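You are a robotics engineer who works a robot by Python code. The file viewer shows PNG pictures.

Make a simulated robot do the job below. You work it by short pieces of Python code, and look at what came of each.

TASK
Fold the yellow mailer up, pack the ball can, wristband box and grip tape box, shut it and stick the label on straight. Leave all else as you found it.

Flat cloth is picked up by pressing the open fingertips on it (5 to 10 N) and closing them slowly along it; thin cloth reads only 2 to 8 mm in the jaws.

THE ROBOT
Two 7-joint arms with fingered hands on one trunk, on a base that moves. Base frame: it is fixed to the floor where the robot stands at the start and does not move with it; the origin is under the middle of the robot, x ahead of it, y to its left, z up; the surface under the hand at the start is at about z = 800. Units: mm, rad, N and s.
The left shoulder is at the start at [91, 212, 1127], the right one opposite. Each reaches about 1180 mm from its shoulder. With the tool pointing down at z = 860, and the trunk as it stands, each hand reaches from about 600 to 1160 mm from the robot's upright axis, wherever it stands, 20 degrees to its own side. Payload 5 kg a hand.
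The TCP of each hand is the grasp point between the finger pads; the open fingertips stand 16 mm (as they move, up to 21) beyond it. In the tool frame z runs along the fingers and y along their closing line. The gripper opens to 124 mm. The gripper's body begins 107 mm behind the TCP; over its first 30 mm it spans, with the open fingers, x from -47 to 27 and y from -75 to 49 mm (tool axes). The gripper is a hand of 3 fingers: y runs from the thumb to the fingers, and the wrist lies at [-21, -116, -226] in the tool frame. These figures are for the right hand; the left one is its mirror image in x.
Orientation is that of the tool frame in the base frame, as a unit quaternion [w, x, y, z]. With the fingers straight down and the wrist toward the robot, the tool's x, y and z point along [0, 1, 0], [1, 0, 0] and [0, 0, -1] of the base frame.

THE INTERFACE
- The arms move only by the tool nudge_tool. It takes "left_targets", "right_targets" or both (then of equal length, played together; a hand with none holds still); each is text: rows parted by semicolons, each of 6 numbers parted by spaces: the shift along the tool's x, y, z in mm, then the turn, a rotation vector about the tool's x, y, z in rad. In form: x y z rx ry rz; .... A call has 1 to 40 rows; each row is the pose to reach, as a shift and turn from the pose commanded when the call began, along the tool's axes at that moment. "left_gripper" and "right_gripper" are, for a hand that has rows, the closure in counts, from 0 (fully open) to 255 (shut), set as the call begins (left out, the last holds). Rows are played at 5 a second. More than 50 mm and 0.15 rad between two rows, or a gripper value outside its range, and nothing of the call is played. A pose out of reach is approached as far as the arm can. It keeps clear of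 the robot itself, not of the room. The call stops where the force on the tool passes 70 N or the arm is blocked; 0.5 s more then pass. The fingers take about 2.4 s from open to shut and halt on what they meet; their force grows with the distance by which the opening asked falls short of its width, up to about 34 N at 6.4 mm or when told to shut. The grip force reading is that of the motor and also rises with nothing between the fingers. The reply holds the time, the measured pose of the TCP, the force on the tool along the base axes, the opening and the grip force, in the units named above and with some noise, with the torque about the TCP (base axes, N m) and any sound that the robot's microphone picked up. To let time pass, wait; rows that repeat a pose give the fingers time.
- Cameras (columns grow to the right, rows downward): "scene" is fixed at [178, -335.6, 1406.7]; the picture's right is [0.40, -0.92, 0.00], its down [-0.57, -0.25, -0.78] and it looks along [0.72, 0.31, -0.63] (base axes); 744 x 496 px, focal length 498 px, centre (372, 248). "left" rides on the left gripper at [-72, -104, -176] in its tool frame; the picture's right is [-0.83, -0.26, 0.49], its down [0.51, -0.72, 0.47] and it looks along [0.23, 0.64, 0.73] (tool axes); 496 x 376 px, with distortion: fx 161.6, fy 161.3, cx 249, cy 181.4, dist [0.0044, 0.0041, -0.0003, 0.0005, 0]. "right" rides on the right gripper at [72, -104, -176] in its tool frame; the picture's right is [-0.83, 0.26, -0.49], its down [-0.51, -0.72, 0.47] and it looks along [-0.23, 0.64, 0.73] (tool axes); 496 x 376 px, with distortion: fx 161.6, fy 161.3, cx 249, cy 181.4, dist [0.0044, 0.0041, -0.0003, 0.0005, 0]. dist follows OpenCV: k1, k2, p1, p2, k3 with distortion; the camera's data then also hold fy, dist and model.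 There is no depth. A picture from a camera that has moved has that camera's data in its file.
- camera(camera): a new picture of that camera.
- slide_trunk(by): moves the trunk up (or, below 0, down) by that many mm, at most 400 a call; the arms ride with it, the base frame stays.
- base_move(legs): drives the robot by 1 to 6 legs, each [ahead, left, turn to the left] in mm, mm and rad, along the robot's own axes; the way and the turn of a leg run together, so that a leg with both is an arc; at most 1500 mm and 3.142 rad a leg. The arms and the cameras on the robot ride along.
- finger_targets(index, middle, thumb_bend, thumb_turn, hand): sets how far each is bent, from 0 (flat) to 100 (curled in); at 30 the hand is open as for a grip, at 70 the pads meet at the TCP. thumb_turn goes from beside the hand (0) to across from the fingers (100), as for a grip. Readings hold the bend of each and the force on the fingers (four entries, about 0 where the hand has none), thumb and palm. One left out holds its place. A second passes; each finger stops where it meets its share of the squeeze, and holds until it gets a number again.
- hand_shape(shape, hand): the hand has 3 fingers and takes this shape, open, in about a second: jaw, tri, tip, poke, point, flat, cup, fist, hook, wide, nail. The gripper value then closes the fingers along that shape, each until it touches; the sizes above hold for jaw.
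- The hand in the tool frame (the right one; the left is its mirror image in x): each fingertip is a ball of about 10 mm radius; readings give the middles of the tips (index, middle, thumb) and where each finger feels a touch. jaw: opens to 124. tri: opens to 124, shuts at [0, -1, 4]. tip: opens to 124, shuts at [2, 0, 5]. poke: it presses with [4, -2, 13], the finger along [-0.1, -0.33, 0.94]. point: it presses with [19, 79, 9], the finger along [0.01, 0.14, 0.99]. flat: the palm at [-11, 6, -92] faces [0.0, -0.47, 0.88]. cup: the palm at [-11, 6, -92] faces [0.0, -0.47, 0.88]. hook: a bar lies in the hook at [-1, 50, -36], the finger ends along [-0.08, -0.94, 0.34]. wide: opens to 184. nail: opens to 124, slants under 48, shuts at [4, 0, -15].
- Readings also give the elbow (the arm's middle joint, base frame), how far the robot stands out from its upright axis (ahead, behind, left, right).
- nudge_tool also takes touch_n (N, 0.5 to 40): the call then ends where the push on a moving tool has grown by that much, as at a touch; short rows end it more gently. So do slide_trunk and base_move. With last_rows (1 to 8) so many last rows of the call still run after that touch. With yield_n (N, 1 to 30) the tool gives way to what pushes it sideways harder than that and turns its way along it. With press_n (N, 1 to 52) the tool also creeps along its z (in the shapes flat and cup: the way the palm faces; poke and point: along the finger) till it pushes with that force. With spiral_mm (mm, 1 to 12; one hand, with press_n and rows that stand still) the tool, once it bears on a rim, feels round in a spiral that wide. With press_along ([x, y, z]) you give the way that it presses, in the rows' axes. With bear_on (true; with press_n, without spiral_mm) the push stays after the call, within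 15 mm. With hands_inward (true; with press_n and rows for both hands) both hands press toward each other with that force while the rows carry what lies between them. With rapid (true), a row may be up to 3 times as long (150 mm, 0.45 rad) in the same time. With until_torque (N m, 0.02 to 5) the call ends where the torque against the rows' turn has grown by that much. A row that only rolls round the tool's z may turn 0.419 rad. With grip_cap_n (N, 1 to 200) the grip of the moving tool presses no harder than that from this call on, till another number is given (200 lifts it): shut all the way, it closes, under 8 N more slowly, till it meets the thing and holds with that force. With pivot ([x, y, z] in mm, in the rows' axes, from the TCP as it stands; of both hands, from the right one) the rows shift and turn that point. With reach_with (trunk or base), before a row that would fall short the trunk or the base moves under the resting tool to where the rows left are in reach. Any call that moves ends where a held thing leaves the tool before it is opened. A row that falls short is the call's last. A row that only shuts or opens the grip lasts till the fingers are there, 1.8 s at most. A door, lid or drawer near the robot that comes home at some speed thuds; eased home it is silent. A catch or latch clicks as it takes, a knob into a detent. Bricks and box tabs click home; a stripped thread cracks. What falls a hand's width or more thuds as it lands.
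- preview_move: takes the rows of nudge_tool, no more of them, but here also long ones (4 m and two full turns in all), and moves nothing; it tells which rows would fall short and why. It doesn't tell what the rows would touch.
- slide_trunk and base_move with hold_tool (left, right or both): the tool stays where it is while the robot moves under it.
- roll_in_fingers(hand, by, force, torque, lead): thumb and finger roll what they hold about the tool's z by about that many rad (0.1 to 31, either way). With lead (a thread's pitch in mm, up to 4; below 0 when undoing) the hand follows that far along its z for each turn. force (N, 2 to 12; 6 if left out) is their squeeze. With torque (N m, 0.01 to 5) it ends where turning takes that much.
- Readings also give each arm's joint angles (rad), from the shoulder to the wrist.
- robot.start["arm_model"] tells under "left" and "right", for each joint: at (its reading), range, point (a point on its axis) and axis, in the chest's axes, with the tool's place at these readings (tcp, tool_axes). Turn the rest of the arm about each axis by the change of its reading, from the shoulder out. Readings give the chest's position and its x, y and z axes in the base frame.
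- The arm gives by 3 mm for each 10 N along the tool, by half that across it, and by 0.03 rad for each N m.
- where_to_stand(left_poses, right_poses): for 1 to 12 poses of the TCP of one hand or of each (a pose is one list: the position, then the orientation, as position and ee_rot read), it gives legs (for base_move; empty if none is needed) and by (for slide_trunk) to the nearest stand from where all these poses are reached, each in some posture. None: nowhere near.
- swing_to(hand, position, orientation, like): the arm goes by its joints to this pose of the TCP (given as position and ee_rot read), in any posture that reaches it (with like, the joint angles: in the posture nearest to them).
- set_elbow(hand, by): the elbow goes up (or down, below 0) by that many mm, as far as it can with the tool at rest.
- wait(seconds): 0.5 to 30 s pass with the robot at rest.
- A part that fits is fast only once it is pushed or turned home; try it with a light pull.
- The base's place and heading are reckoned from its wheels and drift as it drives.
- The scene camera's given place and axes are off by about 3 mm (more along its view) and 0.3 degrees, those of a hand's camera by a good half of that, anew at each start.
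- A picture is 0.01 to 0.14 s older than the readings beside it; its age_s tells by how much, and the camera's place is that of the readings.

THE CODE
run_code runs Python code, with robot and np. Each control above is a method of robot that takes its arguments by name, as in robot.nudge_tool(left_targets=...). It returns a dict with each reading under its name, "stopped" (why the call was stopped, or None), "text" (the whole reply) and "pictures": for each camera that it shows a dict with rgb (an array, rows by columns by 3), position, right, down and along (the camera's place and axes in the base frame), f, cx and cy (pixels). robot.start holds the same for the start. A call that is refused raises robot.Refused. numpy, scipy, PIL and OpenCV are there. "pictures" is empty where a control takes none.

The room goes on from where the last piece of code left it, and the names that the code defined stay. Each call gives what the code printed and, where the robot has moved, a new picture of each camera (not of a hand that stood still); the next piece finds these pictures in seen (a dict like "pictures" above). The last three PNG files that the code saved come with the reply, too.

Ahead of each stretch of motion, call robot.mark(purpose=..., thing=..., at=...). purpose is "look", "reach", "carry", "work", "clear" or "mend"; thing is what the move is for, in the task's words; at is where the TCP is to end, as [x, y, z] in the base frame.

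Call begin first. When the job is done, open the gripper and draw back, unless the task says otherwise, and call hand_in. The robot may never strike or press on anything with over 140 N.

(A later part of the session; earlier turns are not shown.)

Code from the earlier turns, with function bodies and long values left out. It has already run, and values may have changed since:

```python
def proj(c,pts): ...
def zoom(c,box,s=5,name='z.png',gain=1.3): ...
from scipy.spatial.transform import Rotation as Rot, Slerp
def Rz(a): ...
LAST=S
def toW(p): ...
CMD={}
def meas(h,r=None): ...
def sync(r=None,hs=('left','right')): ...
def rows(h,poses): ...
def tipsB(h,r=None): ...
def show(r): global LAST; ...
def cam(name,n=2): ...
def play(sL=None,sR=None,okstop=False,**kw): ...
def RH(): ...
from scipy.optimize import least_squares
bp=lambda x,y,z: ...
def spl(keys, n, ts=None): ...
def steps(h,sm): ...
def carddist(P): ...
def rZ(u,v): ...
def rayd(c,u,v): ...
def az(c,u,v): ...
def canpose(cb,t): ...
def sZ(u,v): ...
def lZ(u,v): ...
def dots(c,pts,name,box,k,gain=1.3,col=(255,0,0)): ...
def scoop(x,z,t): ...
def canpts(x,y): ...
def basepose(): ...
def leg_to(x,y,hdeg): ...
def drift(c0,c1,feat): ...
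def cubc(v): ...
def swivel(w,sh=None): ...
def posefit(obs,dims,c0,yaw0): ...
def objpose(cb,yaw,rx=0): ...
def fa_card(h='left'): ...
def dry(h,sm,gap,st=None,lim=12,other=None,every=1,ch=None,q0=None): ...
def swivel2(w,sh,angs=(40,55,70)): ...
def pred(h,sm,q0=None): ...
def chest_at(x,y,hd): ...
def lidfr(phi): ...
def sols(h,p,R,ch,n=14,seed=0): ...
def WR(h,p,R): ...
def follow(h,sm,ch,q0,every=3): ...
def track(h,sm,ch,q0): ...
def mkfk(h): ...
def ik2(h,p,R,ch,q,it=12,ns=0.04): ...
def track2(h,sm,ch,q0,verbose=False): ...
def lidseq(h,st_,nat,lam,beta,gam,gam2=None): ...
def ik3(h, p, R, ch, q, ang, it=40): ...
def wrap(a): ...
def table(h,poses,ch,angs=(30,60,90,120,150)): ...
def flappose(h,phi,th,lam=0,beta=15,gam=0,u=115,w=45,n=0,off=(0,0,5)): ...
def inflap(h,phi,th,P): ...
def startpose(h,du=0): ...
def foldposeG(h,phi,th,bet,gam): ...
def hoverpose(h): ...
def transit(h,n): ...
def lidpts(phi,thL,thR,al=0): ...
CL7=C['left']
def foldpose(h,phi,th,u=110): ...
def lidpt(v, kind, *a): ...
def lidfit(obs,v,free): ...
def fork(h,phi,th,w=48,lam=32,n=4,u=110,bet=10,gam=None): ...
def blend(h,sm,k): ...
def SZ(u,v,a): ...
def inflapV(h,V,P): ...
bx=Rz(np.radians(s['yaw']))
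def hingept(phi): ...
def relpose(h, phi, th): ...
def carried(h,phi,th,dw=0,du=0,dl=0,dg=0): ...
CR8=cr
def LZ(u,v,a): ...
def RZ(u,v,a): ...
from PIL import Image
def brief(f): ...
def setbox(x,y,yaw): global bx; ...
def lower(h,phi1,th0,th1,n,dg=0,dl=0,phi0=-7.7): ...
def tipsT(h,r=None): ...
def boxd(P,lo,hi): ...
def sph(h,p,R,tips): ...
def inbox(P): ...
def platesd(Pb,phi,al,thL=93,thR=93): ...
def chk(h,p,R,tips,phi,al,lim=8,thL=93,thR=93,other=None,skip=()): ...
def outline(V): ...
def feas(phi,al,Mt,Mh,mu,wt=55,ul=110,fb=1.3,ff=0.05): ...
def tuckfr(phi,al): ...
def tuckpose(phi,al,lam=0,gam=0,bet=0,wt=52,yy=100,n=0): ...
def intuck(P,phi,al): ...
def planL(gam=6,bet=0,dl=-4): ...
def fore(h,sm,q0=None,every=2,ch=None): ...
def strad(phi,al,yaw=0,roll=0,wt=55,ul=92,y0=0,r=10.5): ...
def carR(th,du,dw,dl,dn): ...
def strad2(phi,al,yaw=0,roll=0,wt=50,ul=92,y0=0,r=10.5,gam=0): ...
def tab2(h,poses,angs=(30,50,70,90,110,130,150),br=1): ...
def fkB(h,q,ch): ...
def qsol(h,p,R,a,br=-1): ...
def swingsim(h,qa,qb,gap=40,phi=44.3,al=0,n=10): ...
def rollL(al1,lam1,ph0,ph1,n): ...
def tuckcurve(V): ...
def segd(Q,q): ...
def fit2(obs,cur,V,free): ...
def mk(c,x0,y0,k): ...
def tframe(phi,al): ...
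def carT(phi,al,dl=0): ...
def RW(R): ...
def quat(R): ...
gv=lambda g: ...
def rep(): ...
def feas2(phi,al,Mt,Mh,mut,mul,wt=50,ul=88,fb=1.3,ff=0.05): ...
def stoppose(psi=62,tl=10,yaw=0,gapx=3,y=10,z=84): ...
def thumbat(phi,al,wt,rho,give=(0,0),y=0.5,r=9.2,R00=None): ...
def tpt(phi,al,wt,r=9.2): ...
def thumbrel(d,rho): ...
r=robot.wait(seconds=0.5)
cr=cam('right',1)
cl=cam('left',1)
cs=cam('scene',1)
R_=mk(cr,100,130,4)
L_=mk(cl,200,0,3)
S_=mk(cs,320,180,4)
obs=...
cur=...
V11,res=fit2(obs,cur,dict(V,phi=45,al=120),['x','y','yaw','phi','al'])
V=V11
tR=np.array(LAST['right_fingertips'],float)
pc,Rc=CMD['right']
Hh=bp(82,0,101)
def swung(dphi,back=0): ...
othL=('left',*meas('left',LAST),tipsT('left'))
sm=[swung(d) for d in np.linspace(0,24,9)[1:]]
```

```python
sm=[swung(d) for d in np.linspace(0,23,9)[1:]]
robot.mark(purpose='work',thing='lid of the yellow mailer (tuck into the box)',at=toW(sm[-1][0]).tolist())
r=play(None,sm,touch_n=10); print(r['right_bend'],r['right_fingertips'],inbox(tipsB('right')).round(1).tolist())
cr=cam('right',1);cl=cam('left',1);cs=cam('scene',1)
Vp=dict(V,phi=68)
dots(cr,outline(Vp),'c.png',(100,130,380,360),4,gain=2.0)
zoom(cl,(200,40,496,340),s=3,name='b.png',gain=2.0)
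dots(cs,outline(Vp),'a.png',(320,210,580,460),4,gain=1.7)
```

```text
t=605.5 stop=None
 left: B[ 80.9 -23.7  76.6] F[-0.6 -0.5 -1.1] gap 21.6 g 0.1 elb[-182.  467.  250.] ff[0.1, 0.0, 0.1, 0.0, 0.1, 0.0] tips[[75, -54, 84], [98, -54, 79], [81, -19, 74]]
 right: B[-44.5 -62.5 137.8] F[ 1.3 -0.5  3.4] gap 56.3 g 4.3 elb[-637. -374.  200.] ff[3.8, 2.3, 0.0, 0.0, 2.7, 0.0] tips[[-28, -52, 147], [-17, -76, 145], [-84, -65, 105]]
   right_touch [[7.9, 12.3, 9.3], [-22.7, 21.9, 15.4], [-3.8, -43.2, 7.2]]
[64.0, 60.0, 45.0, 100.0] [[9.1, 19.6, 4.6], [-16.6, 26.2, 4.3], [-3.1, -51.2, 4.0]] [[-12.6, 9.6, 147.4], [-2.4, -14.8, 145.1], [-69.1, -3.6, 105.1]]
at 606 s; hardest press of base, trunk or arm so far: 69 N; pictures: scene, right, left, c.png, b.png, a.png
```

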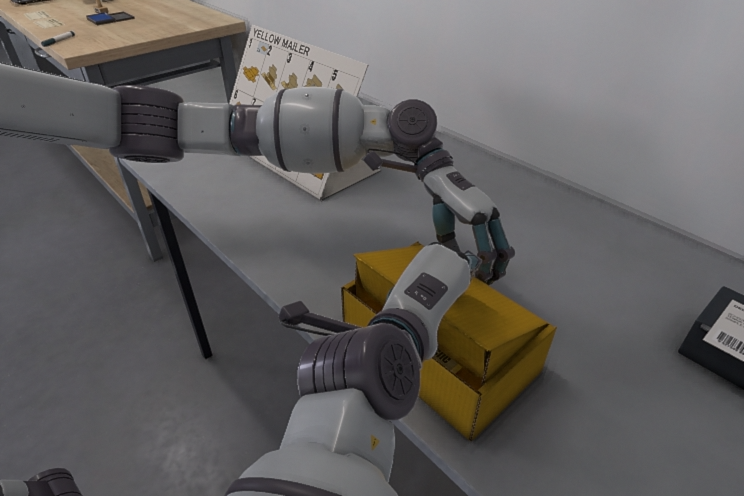

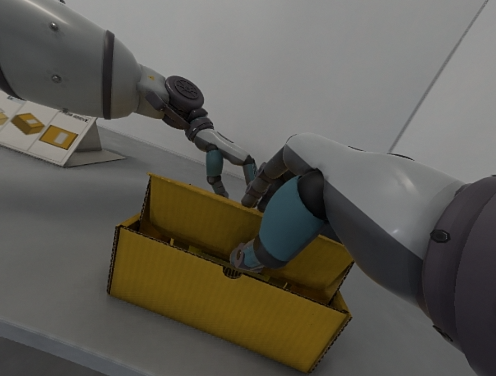

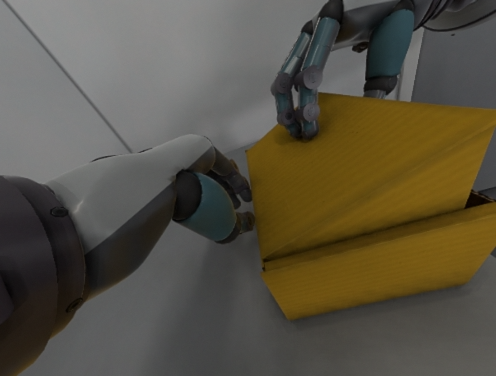

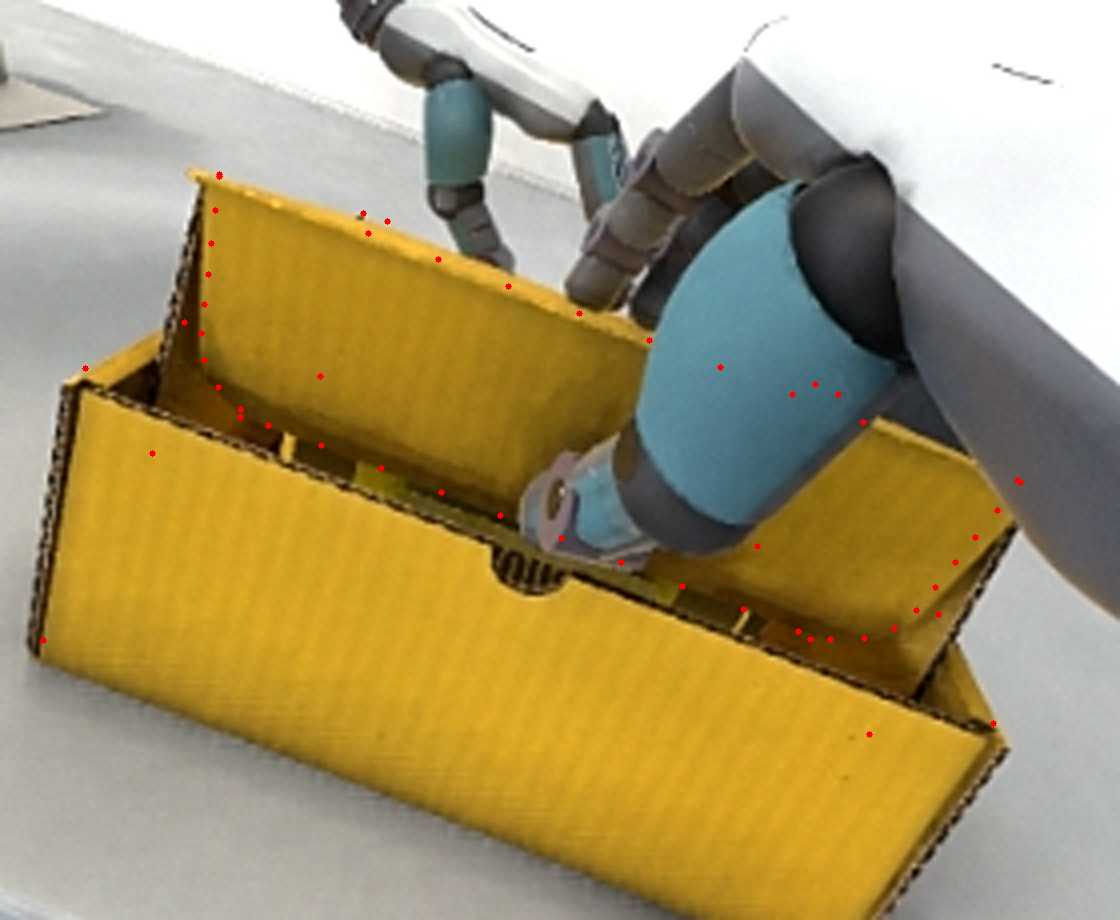

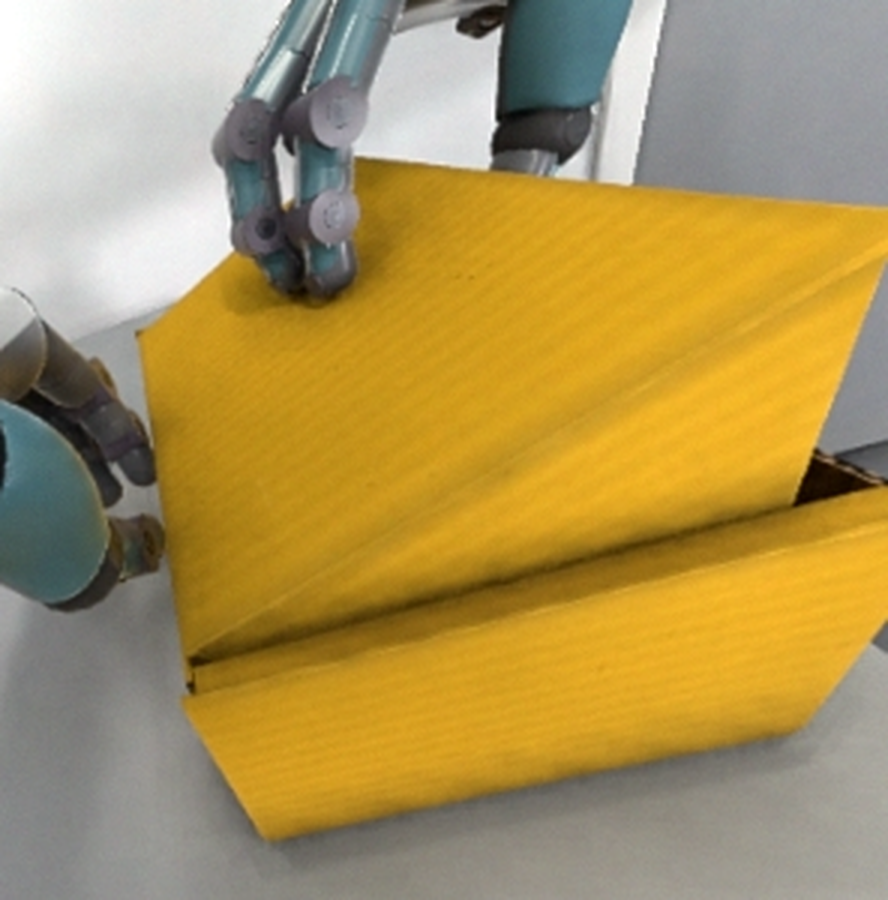

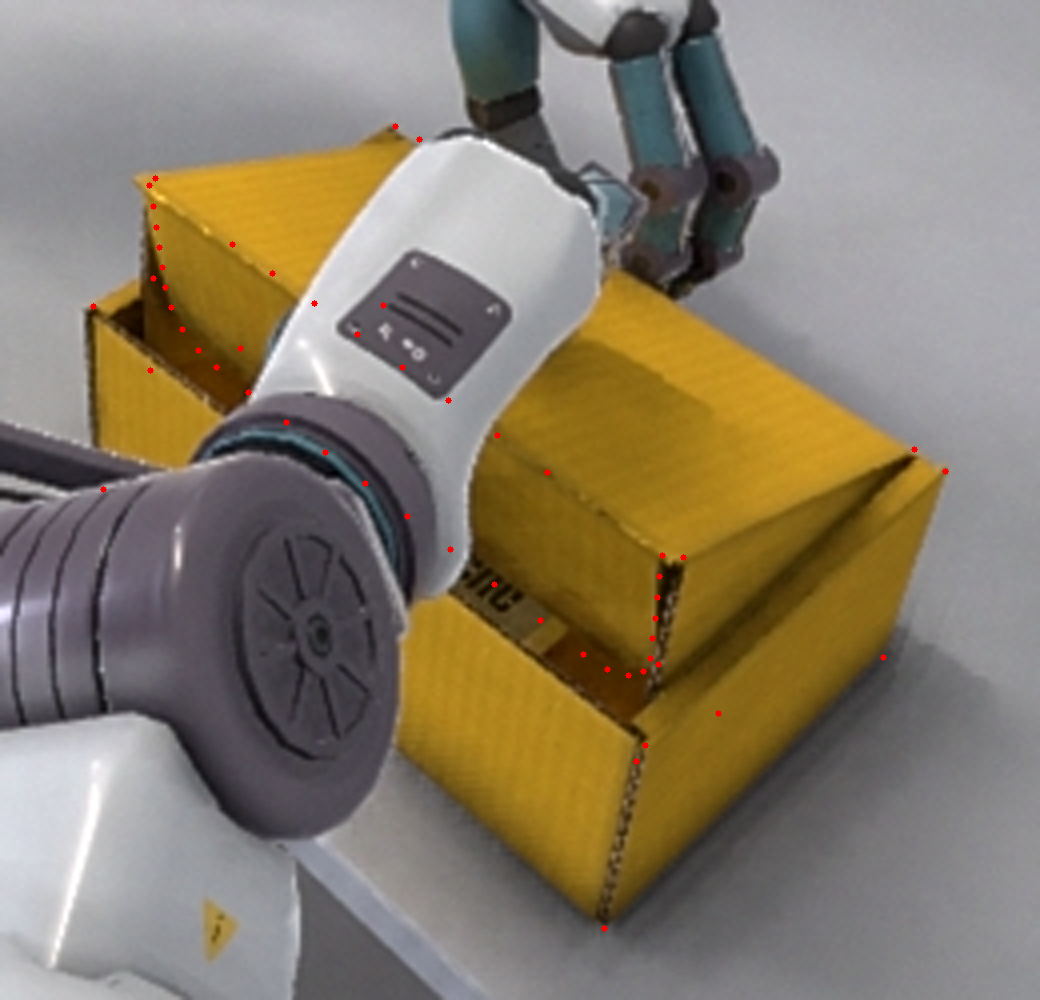

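```python
tR=np.array(LAST['right_fingertips'],float); pc,Rc=CMD['right']
V=dict(V,phi=68,x=-15.5,y=-61,yaw=0); setbox(V['x'],V['y'],V['yaw']); Hh=bp(82,0,101)
sm=[swung(3*t,17*t) for t in np.arange(1,5)/4]
for p,R in sm: print(inbox(p+tR@R.T).round().tolist(),round(np.linalg.norm(WR('right',p,R)-[-625,22,480])))
r=play(None,sm,okstop=True); print(r['right_bend'],r['right_fingertips'],inbox(tipsB('right')).round(1).tolist())
```

```text
[[-14.0, 9.0, 147.0], [-4.0, -16.0, 144.0], [-74.0, -4.0, 108.0]] 467
[[-15.0, 9.0, 145.0], [-5.0, -16.0, 142.0], [-76.0, -4.0, 111.0]] 467
[[-15.0, 9.0, 144.0], [-6.0, -16.0, 140.0], [-79.0, -4.0, 113.0]] 468
[[-16.0, 9.0, 143.0], [-7.0, -16.0, 138.0], [-81.0, -4.0, 116.0]] 471
t=606.9 stop=None
 left: B[ 80.  -23.4  74.7] F[-0.8  0.2 -0.6] gap 21.6 g 0.1 elb[-183.  465.  245.] ff[0.1, 0.0, 0.0, 0.1, 0.0, 0.0] tips[[74, -54, 82], [97, -54, 77], [80, -19, 72]]
 right: B[-46.4 -61.7 136.5] F[1.5 1.9 3.5] gap 56.6 g 5.1 elb[-583. -412.  261.] ff[0.0, 6.6, 0.0, 0.0, 3.7, 0.0] tips[[-29, -52, 142], [-16, -75, 137], [-94, -64, 114]]
   right_touch [None, [-21.4, 25.8, 16.6], [-3.6, -44.0, 5.8]]
  off by right [ 4.   0.9 -1.2]
[65.0, 58.0, 44.0, 100.0] [[8.6, 18.2, 4.2], [-16.3, 28.7, 5.3], [-2.8, -52.8, 3.1]] [[-13.5, 9.1, 141.6], [-0.2, -14.0, 137.4], [-78.9, -3.4, 114.2]]
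at 607 s; hardest press of base, trunk or arm so far: 69 N; pictures: scene, right
```

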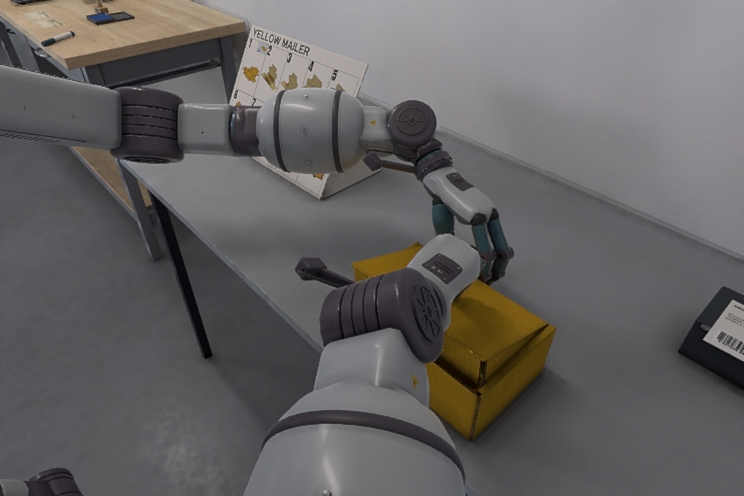

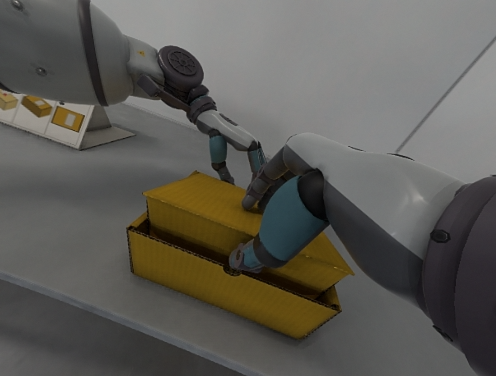

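```python
r=robot.finger_targets(thumb_bend=24,hand='right'); show(r); print(r['right_bend'],r['right_fingertips'],inbox(tipsB('right')).round(1).tolist())
cr=cam('right',1);cs=cam('scene',1)
zoom(cr,(100,130,380,360),s=4,name='c.png',gain=2.0)
zoom(cs,(320,210,580,460),s=4,name='a.png',gain=1.7)
```

```text
t=608.6 stop=None
 left: B[ 80.5 -23.8  76.9] F[-0.4 -0.5 -0.7] gap 21.8 g 0.0 elb[-183.  465.  245.] ff[0.0, 0.0, 0.1, 0.0, 0.0, 0.0] tips[[74, -54, 84], [98, -54, 79], [81, -19, 74]]
 right: B[-47.7 -62.5 136.5] F[-0.3 -0.3  0.4] gap 85.9 g 0.0 elb[-583. -412.  261.] ff[0.0, 0.0, 0.1, 0.1, 0.1, 0.0] tips[[-29, -52, 142], [-18, -75, 137], [-121, -70, 108]]
   left_mean force [0.13, 0.16, 0.12]
   right_mean force [-0.02, 0.3, 1.96]
[63.0, 58.0, 17.0, 100.0] [[9.3, 20.0, 4.5], [-15.9, 28.1, 5.6], [-6.0, -78.9, -1.2]] [[-13.1, 9.0, 142.1], [-2.1, -14.5, 136.8], [-105.8, -8.7, 108.4]]
at 609 s; hardest press of base, trunk or arm so far: 69 N; pictures: scene, right, c.png, a.png
```

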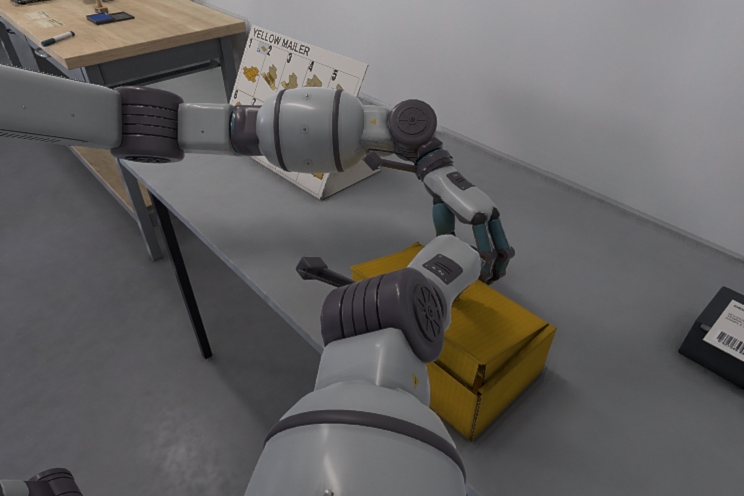

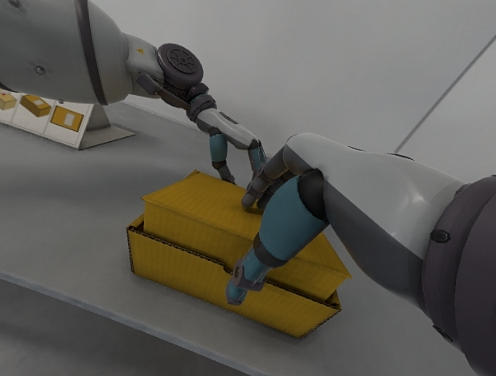

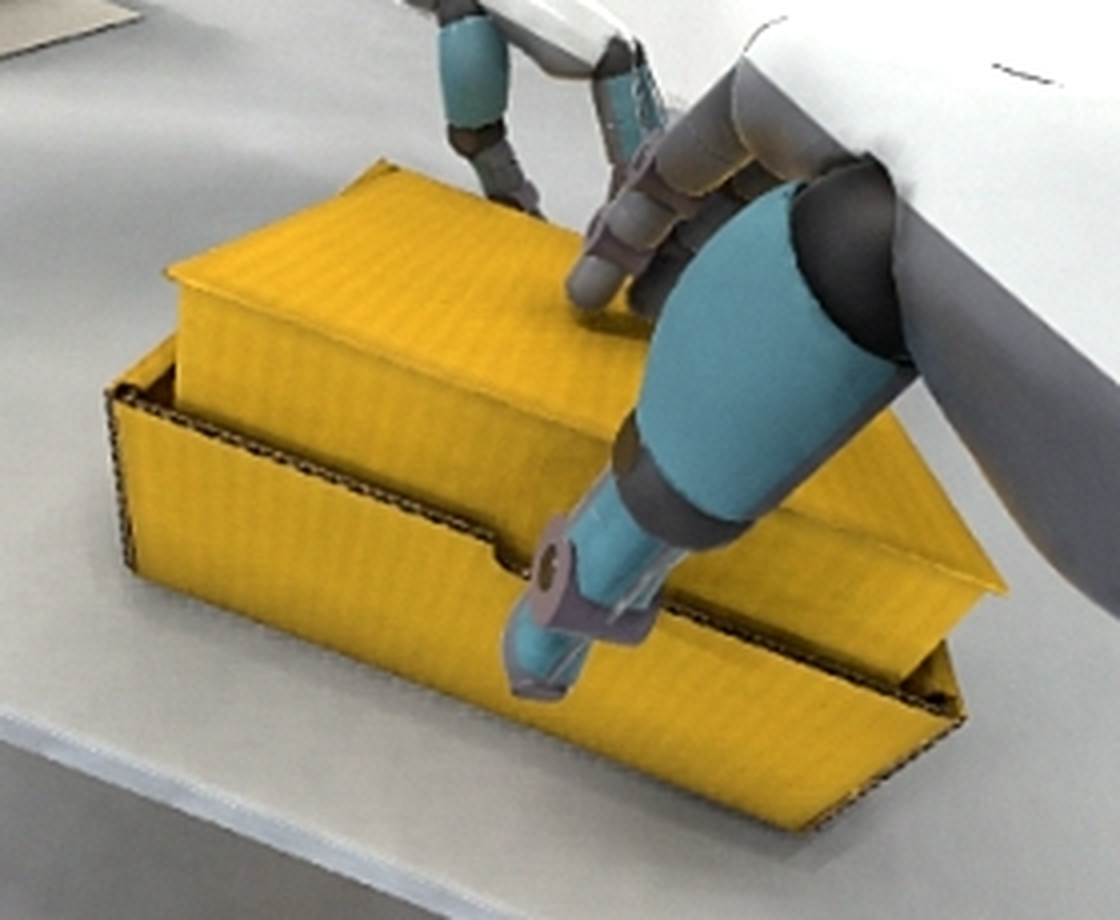

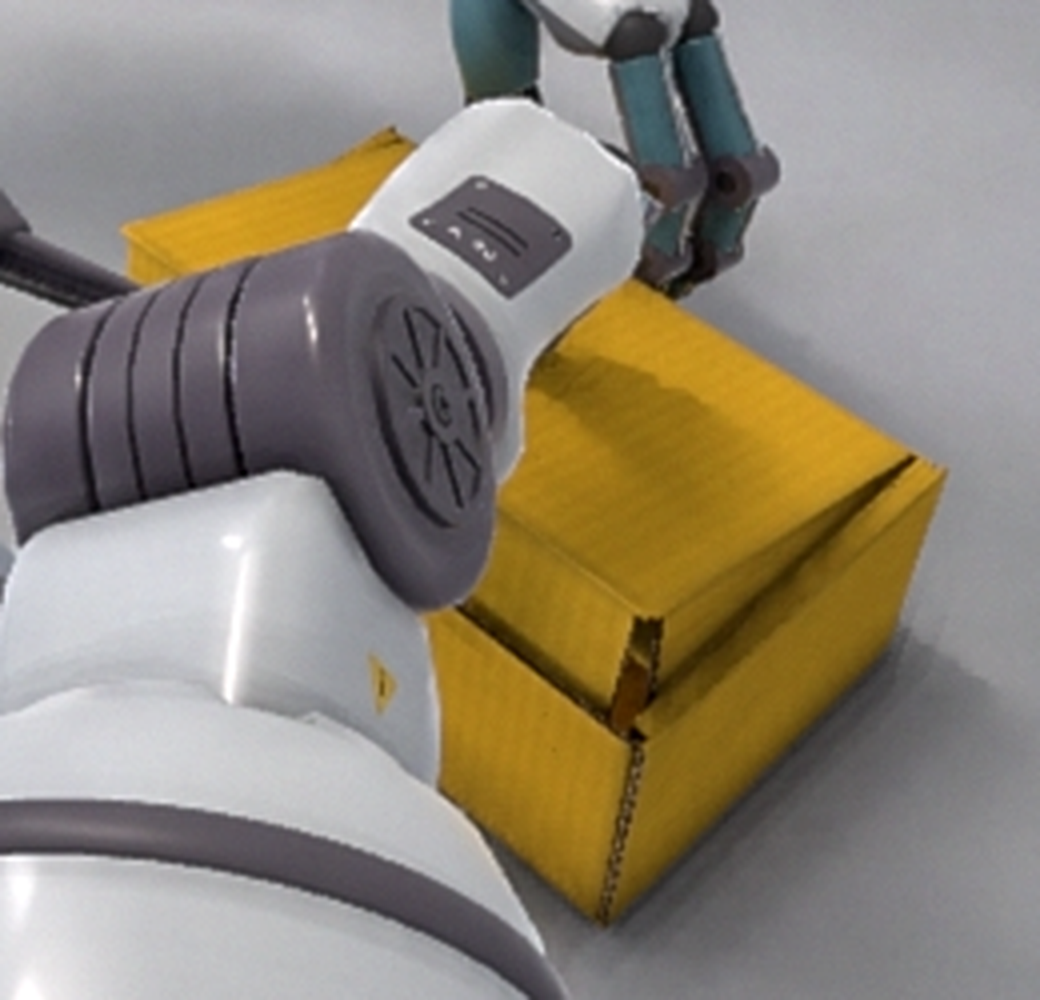

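```python
sync(LAST); tR=np.array(LAST['right_fingertips'],float); pc,Rc=CMD['right']
Rp=Rot.from_rotvec(np.array([-1,0,0])*np.radians(8)).as_matrix()@Rc
print((tR@Rp.T).round(1),(tR@Rc.T).round(1))
def midat(x,y,z,R): return bp(x,y,z)-R@tR[1],R
sl=Slerp([0,1],Rot.from_matrix([Rc,Rp]))
sm=[midat(-14,-13,140,sl(0.4).as_matrix()),midat(-26,-12,141,sl(0.8).as_matrix()),midat(-33,-12,136,Rp),midat(-35,-12,128,Rp),midat(-36.5,-12,121,Rp),midat(-37,-12,115,Rp),midat(-37,-12,110,Rp),midat(-37,-12,105,Rp),midat(-37,-12,101,Rp)]
for p,R in sm[2::3]: print(inbox(p+tR@R.T).round().tolist(),round(np.linalg.norm(WR('right',p,R)-[-625,22,480])),chk('right',p,R,tR,90,90,lim=15))
```

```text
[[ 19.1  11.2   4. ]
 [ 30.1 -12.8   2.1]
 [-73.6 -11.1 -26.8]] [[ 19.1  10.5   5.6]
 [ 30.1 -13.    0.3]
 [-73.6  -7.2 -28.1]]
[[-44.0, 12.0, 138.0], [-33.0, -12.0, 136.0], [-137.0, -10.0, 107.0]] 435 []
[[-48.0, 12.0, 117.0], [-37.0, -12.0, 115.0], [-141.0, -10.0, 86.0]] 440 ['lid:midT 2']
[[-48.0, 12.0, 103.0], [-37.0, -12.0, 101.0], [-141.0, -10.0, 72.0]] 447 ['lid:midT -10']
at 609 s; hardest press of base, trunk or arm so far: 69 N; pictures: none, as the robot has not moved
```

```python
Rp=Rot.from_rotvec(np.array([-1,0,0])*np.radians(3)).as_matrix()@Rc
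sl=Slerp([0,1],Rot.from_matrix([Rc,Rp]))
sm=[midat(-13,-13,139.5,sl(0.4).as_matrix()),midat(-24,-12,140,sl(0.8).as_matrix()),midat(-31,-12,135,Rp),midat(-33,-12,128,Rp),midat(-34.5,-12,121,Rp),midat(-35,-12,115,Rp),midat(-35,-12,110,Rp),midat(-35,-12,105,Rp),midat(-35,-12,101,Rp)]
print([round(np.linalg.norm(WR('right',p,R)-[-625,22,480])) for p,R in sm])
robot.mark(purpose='work',thing='lid of the yellow mailer (press shut)',at=toW(sm[5][0]).tolist())
r=play(None,sm,touch_n=16); print(r['right_bend'],r['right_fingertips'],inbox(tipsB('right')).round(1).tolist(), r['text'][-300:])
cr=cam('right',1);cs=cam('scene',1);cl=cam('left',1)
zoom(cr,(100,110,380,340),s=4,name='c.png',gain=2.0)
zoom(cl,(200,80,496,340),s=3.6,name='b.png',gain=2.0)
zoom(cs,(320,210,580,460),s=4,name='a.png',gain=1.7)
```

```text
[460, 449, 444, 445, 447, 450, 452, 454, 456]
t=611.7 stop=None
 left: B[ 80.1 -23.2  76.5] F[ 0.  -1.1  0. ] gap 21.8 g 0.2 elb[-183.  465.  245.] ff[0.2, 0.0, 0.0, 0.0, 0.0, 0.0] tips[[74, -54, 84], [97, -54, 79], [80, -18, 73]]
 right: B[-81. -58. 105.] F[2.  0.8 9.2] gap 84.6 g 4.4 elb[-616. -409.  250.] ff[0.0, 9.3, 0.1, 0.0, 0.1, 0.1] tips[[-62, -47, 110], [-53, -71, 106], [-153, -68, 76]]
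   right_touch [None, [-22.5, 22.8, 16.0], None]
  off by right [-0.4  2.1  5. ]
[63.0, 60.0, 33.0, 100.0] [[9.3, 20.0, 4.5], [-15.8, 26.2, 4.8], [-7.2, -77.7, -0.1]] [[-46.5, 13.9, 110.1], [-37.5, -10.0, 106.3], [-137.3, -6.7, 76.0]] bot x, y, heading: [205.7, 302.9, -0.42]
stands out: [870.0, 260.0, 332.0, 730.0]
chest position: [246.3, 284.0, 1283.2]
chest axes: [[0.8342, -0.3743, -0.405], [0.4091, 0.9125, -0.0006], [0.3698, -0.1652, 0.9143]]
hardest press of base, trunk or arm so far: 69 N
stops so far: 4, the hardest at 80 N
at 612 s; hardest press of base, trunk or arm so far: 69 N; pictures: scene, right, c.png, b.png, a.png
```

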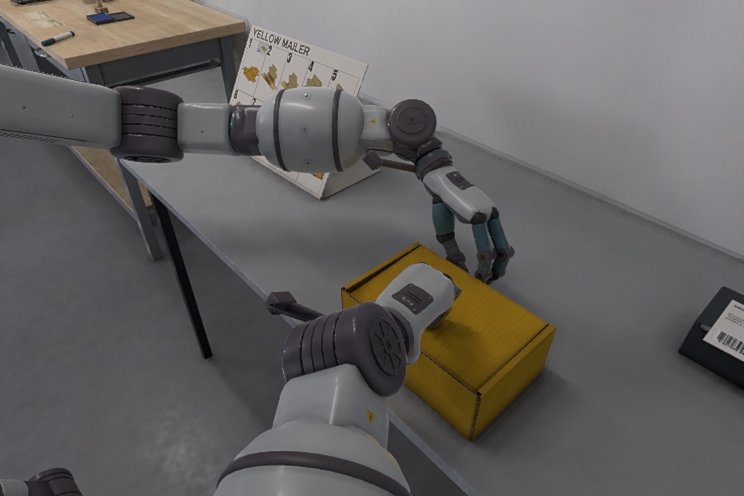

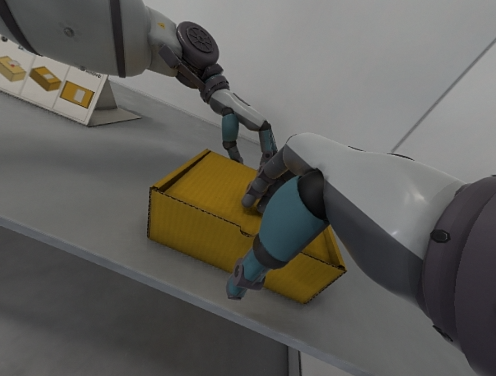

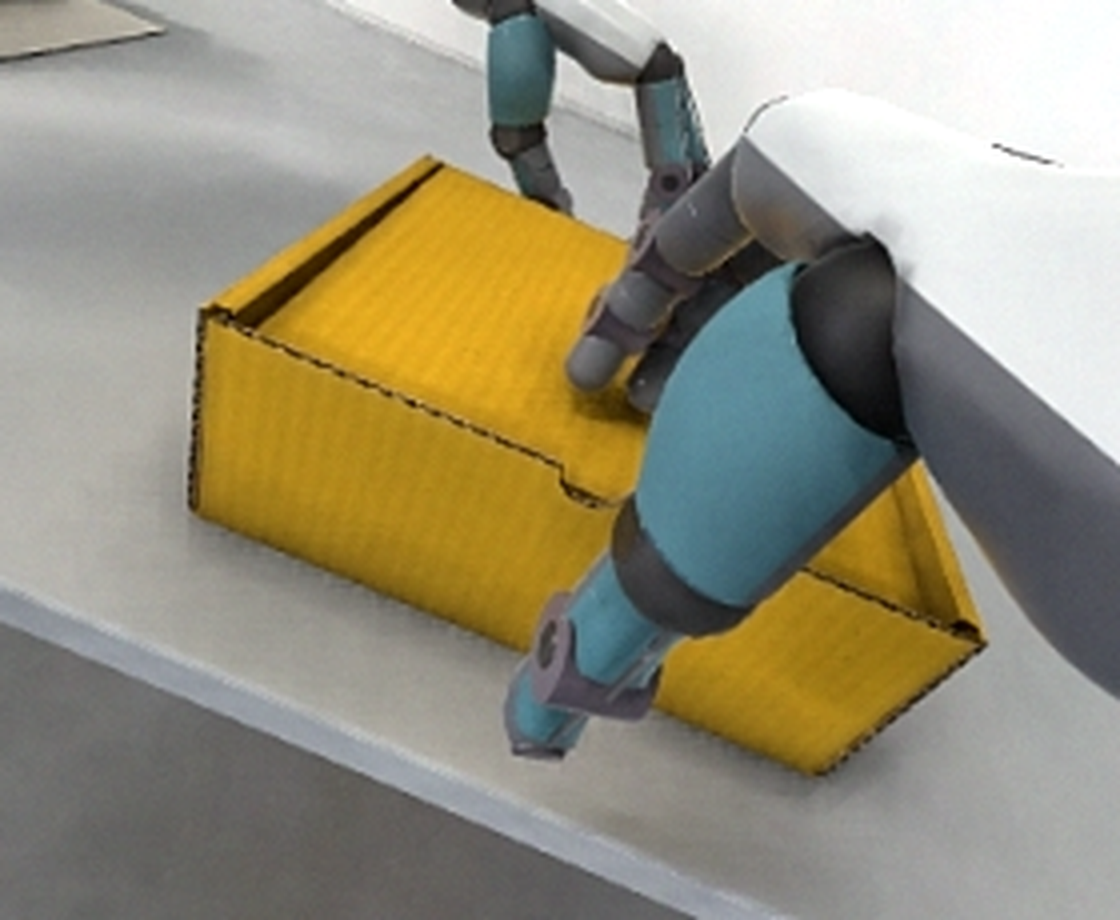

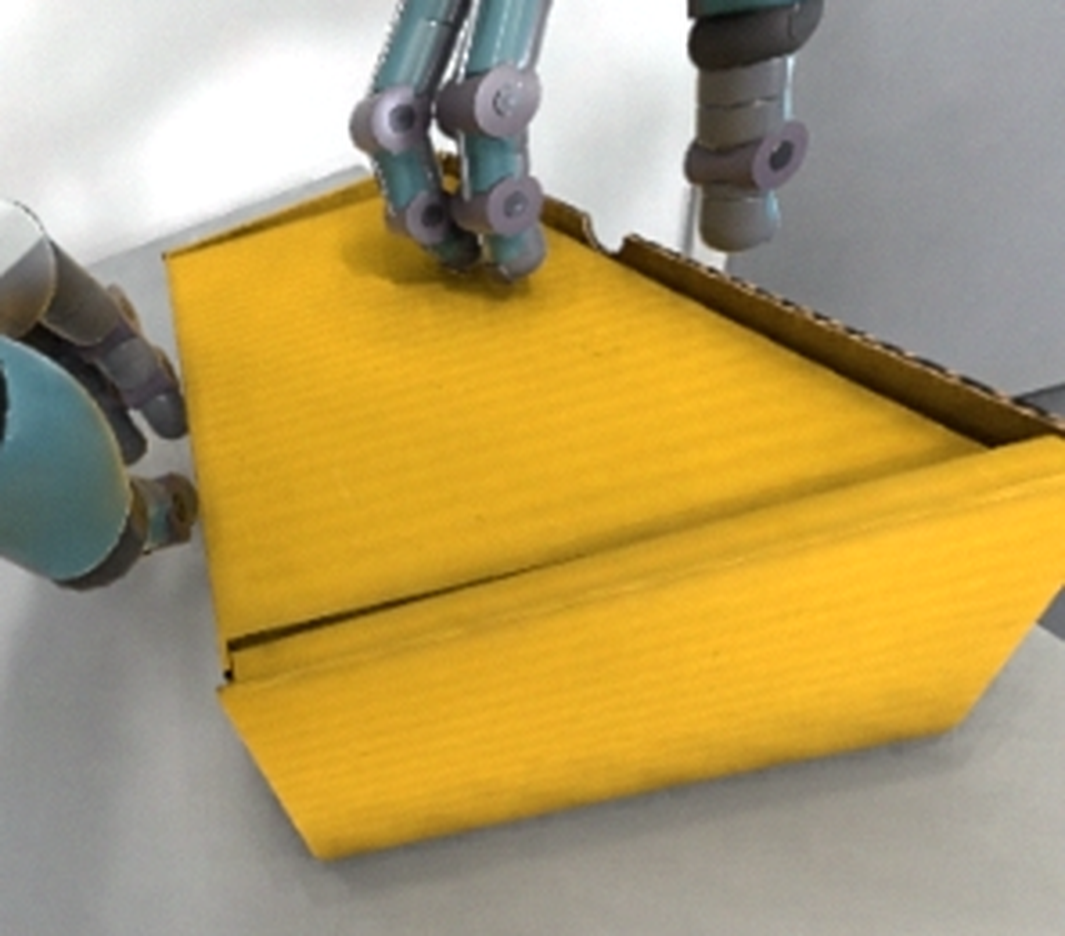

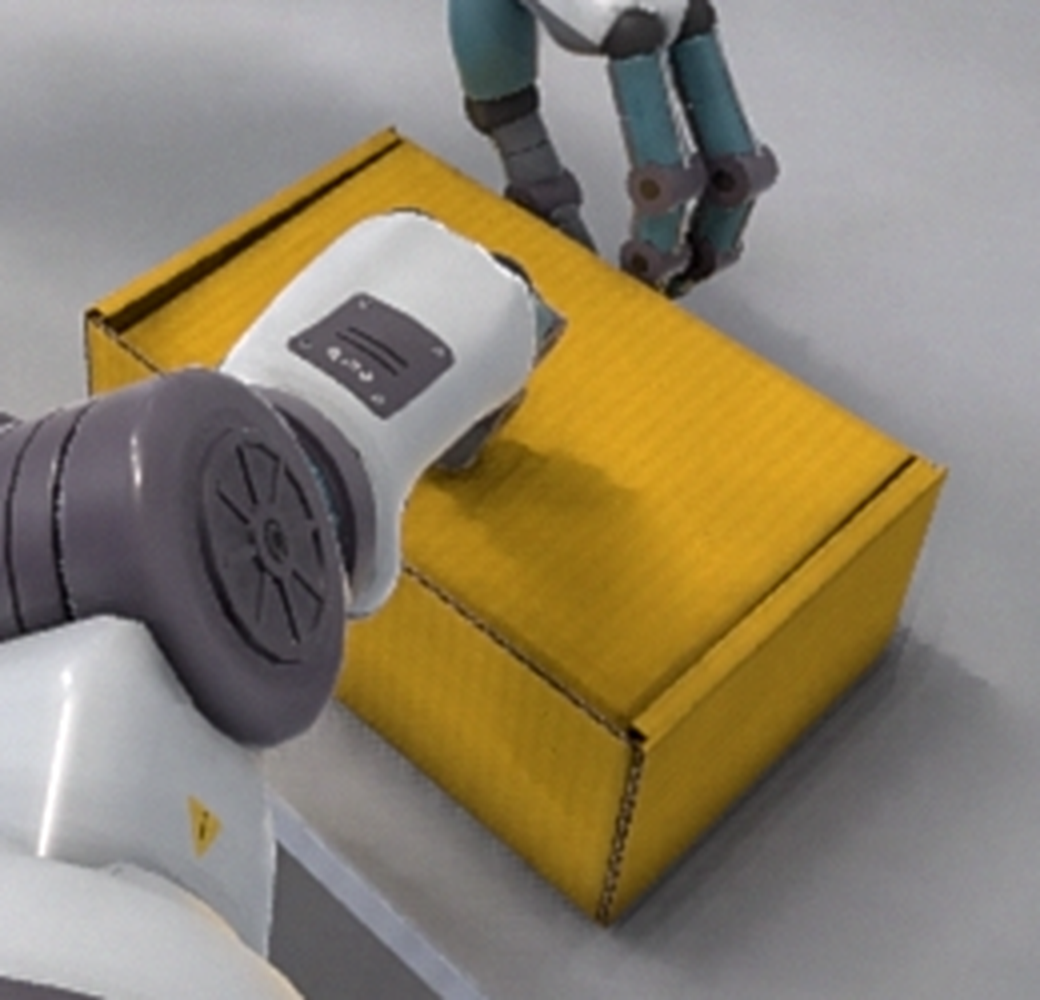

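```python
cs=cam('scene',4)
zoom(cs,(250,100,350,200),s=10,name='a.png',gain=1.2)
zoom(cs,(660,270,744,400),s=8,name='b.png',gain=1.5)
ims=[]
for c,box in ((CL7,(130,205,230,305)),(CR8,(260,210,360,310))):
    a=Image.fromarray(np.clip(c['rgb'][box[1]:box[3],box[0]:box[2]].astype(float)*1.6,0,255).astype(np.uint8)).resize((700,700),Image.BICUBIC); ims.append(a)
o=Image.new('RGB',(1400,700)); [o.paste(a,(700*i,0)) for i,a in enumerate(ims)]; o.save('c.png')
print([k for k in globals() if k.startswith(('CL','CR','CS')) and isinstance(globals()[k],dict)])
print({k:(np.round(v,2).tolist() if k!='rgb' and not isinstance(v,str) else '') for k,v in cs.items()})
```

```text
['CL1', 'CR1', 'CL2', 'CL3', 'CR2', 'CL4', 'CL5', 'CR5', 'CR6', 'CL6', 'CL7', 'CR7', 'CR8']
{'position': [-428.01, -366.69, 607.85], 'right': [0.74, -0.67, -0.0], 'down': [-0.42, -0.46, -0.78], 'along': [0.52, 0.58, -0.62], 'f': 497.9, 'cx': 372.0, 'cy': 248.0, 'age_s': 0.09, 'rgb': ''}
at 612 s; hardest press of base, trunk or arm so far: 69 N; pictures: a.png, b.png, c.png
```

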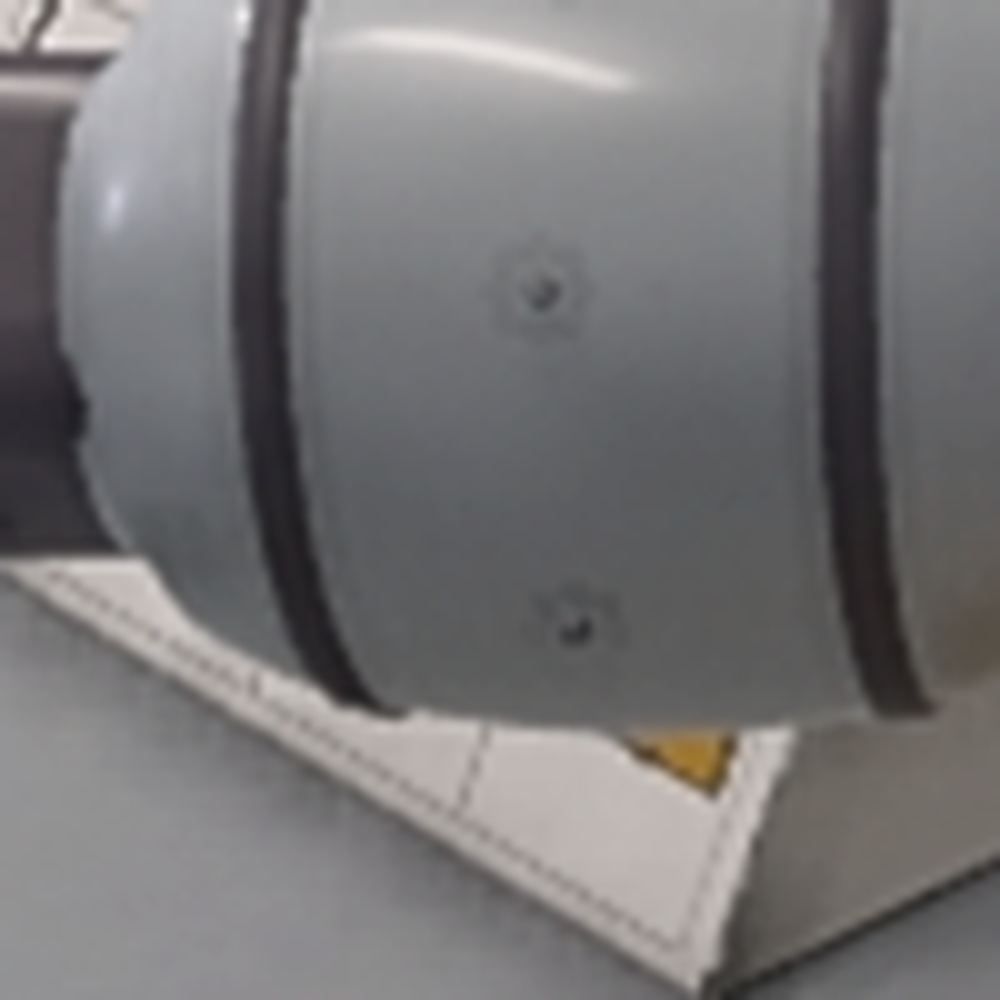

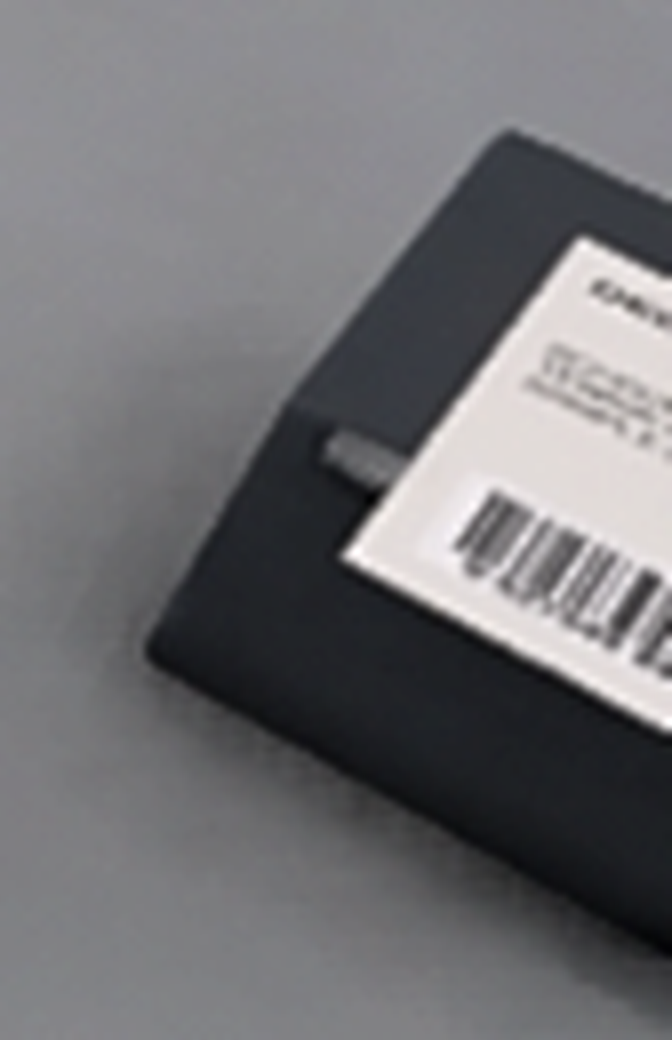

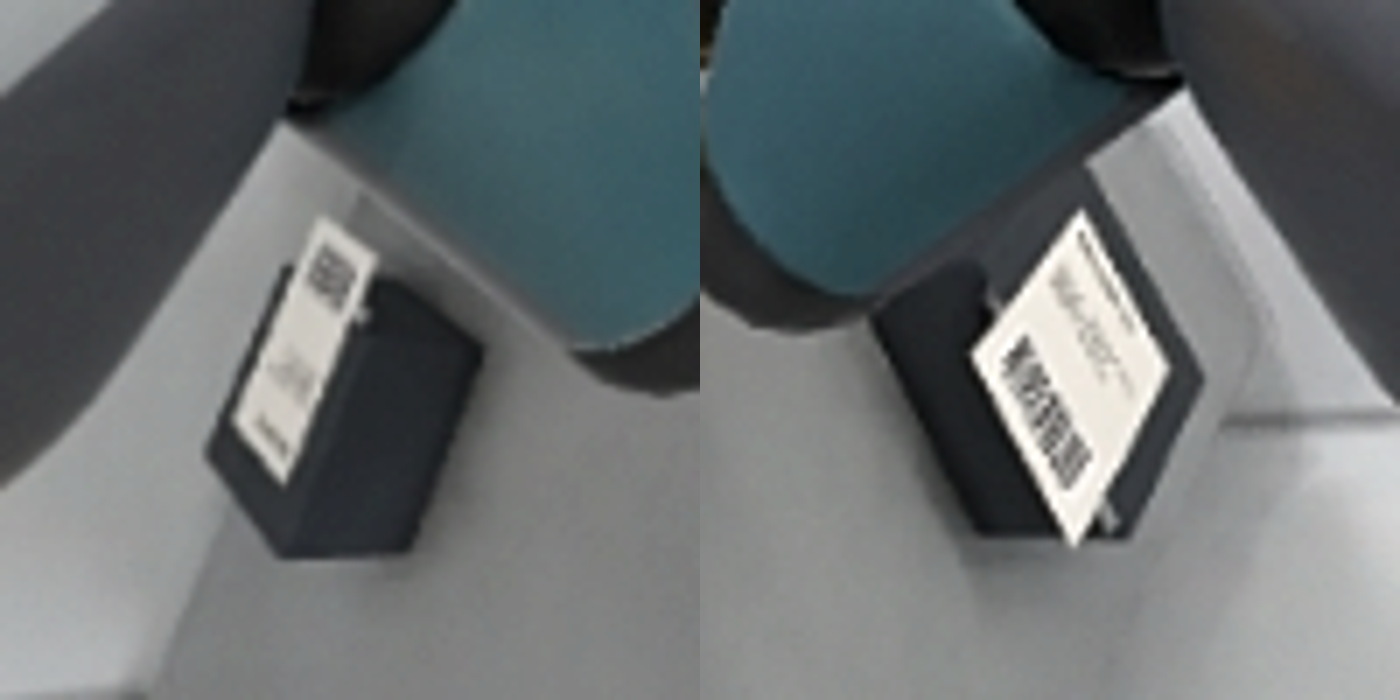

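```python
def dpt(D_,kind,a,b,c=1):
    if kind=='blk': P_=[a*D_['L'],b*D_['W']/2,c*D_['H']]
    else: P_=[-D_['oh']+a*D_['l'],D_['ly']+b*D_['w']/2,D_['H']+D_['dz']+(D_['droop'] if a==0 else 0)]
    return np.array([D_['x'],D_['y'],0])+Rz(np.radians(D_['yaw']))@np.array(P_,float)
def dfit(obs,lines,D_,free):
    def f(z):
        d=dict(D_); d.update(zip(free,z))
        o=[np.array(proj(c,dpt(d,*a))).ravel()-[u,w] for c,u,w,a in obs]
        for c,u,w,(a,b) in lines:
            Q=np.array(proj(c,np.linspace(dpt(d,*a),dpt(d,*b),6))).reshape(-1,2); o.append([segd(Q,np.array([u,w]))])
        return np.concatenate(o)
    r=least_squares(f,[D_[k] for k in free],loss='soft_l1'); d=dict(D_); d.update({k:round(float(x),1) for k,x in zip(free,r.x)}); return d,np.round(r.fun,1).tolist()
S_=mk(cs,660,270,8);L_=mk(CL7,130,205,7);R_=mk(CR8,160,210,7)
obsS=[S_(508,127,'blk',1,1,1),S_(286,405,'blk',0,1,1),S_(143,657,'blk',0,1,0),S_(581,236,'lab',1,1),S_(340,556,'lab',0,1)]
linS=[S_(668,731,('lab',0,1),('lab',0,-1)),S_(668,279,('lab',1,1),('lab',1,-1)),S_(668,953,('blk',0,1,0),('blk',0,-1,0)),S_(668,200,('blk',1,1,1),('blk',1,-1,1))]
obsL=[L_(322,216,'lab',0,-1),L_(379,252,'lab',0,1),L_(284,486,'lab',1,1),L_(232,418,'lab',1,-1),L_(205,455,'blk',1,-1,1),L_(280,557,'blk',1,1,1),L_(412,553,'blk',1,1,0),L_(486,346,'blk',0,1,0),L_(288,268,'blk',0,-1,1)]
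obsR=[R_(1081,210,'lab',1,1),R_(1170,370,'lab',1,-1),R_(1073,549,'lab',0,-1),R_(970,354,'lab',0,1),R_(1086,160,'blk',1,1,1),R_(1204,378,'blk',1,-1,1),R_(872,318,'blk',0,1,0),R_(980,535,'blk',0,-1,0)]
D0=dict(x=280,y=-380,yaw=0,L=130,W=120,H=70,oh=30,l=120,w=80,ly=0,dz=0.5,droop=0)
fr=['x','y','yaw','L','W','H','oh','l','w','ly','droop']
DD,res=dfit(obsS+obsL+obsR,linS,D0,fr); print(DD,res)
print(CL7['position'],CR8['position'])
print([dpt(DD,'lab',a,b).round(1) for a in (0,1) for b in (1,-1)])
```

```text
{'x': 255.2, 'y': -370.5, 'yaw': 0.3, 'L': 103.3, 'W': 118.1, 'H': 77.0, 'oh': 36.6, 'l': 115.8, 'w': 78.1, 'ly': 0.4, 'dz': 0.5, 'droop': 0.2} [0.6, 0.2, 2.3, -1.4, 0.1, 1.7, -0.1, 0.3, 0.3, 0.2, 0.1, -0.3, 0.3, 0.6, 0.5, 0.3, 0.4, 0.8, -0.1, -0.2, 0.2, 0.3, 1.2, 0.0, 1.3, 1.1, -0.6, -0.1, -0.5, -0.4, -0.4, -0.1, 0.2, 0.5, -0.1, 0.0, -1.8, -2.2, 0.2, 0.3, -4.1, -5.2, -0.9, -0.3, 0.1, 0.1, 1.3, 0.0]
[ 80.89893061 248.39653676 415.1       ] [-134.82879111 -145.06399503  379.7       ]
[array([ 218.4, -331.2,   77.7]), array([ 218.8, -409.3,   77.7]), array([ 334.2, -330.6,   77.5]), array([ 334.6, -408.7,   77.5])]
at 612 s; hardest press of base, trunk or arm so far: 69 N; pictures: none, as the robot has not moved
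```

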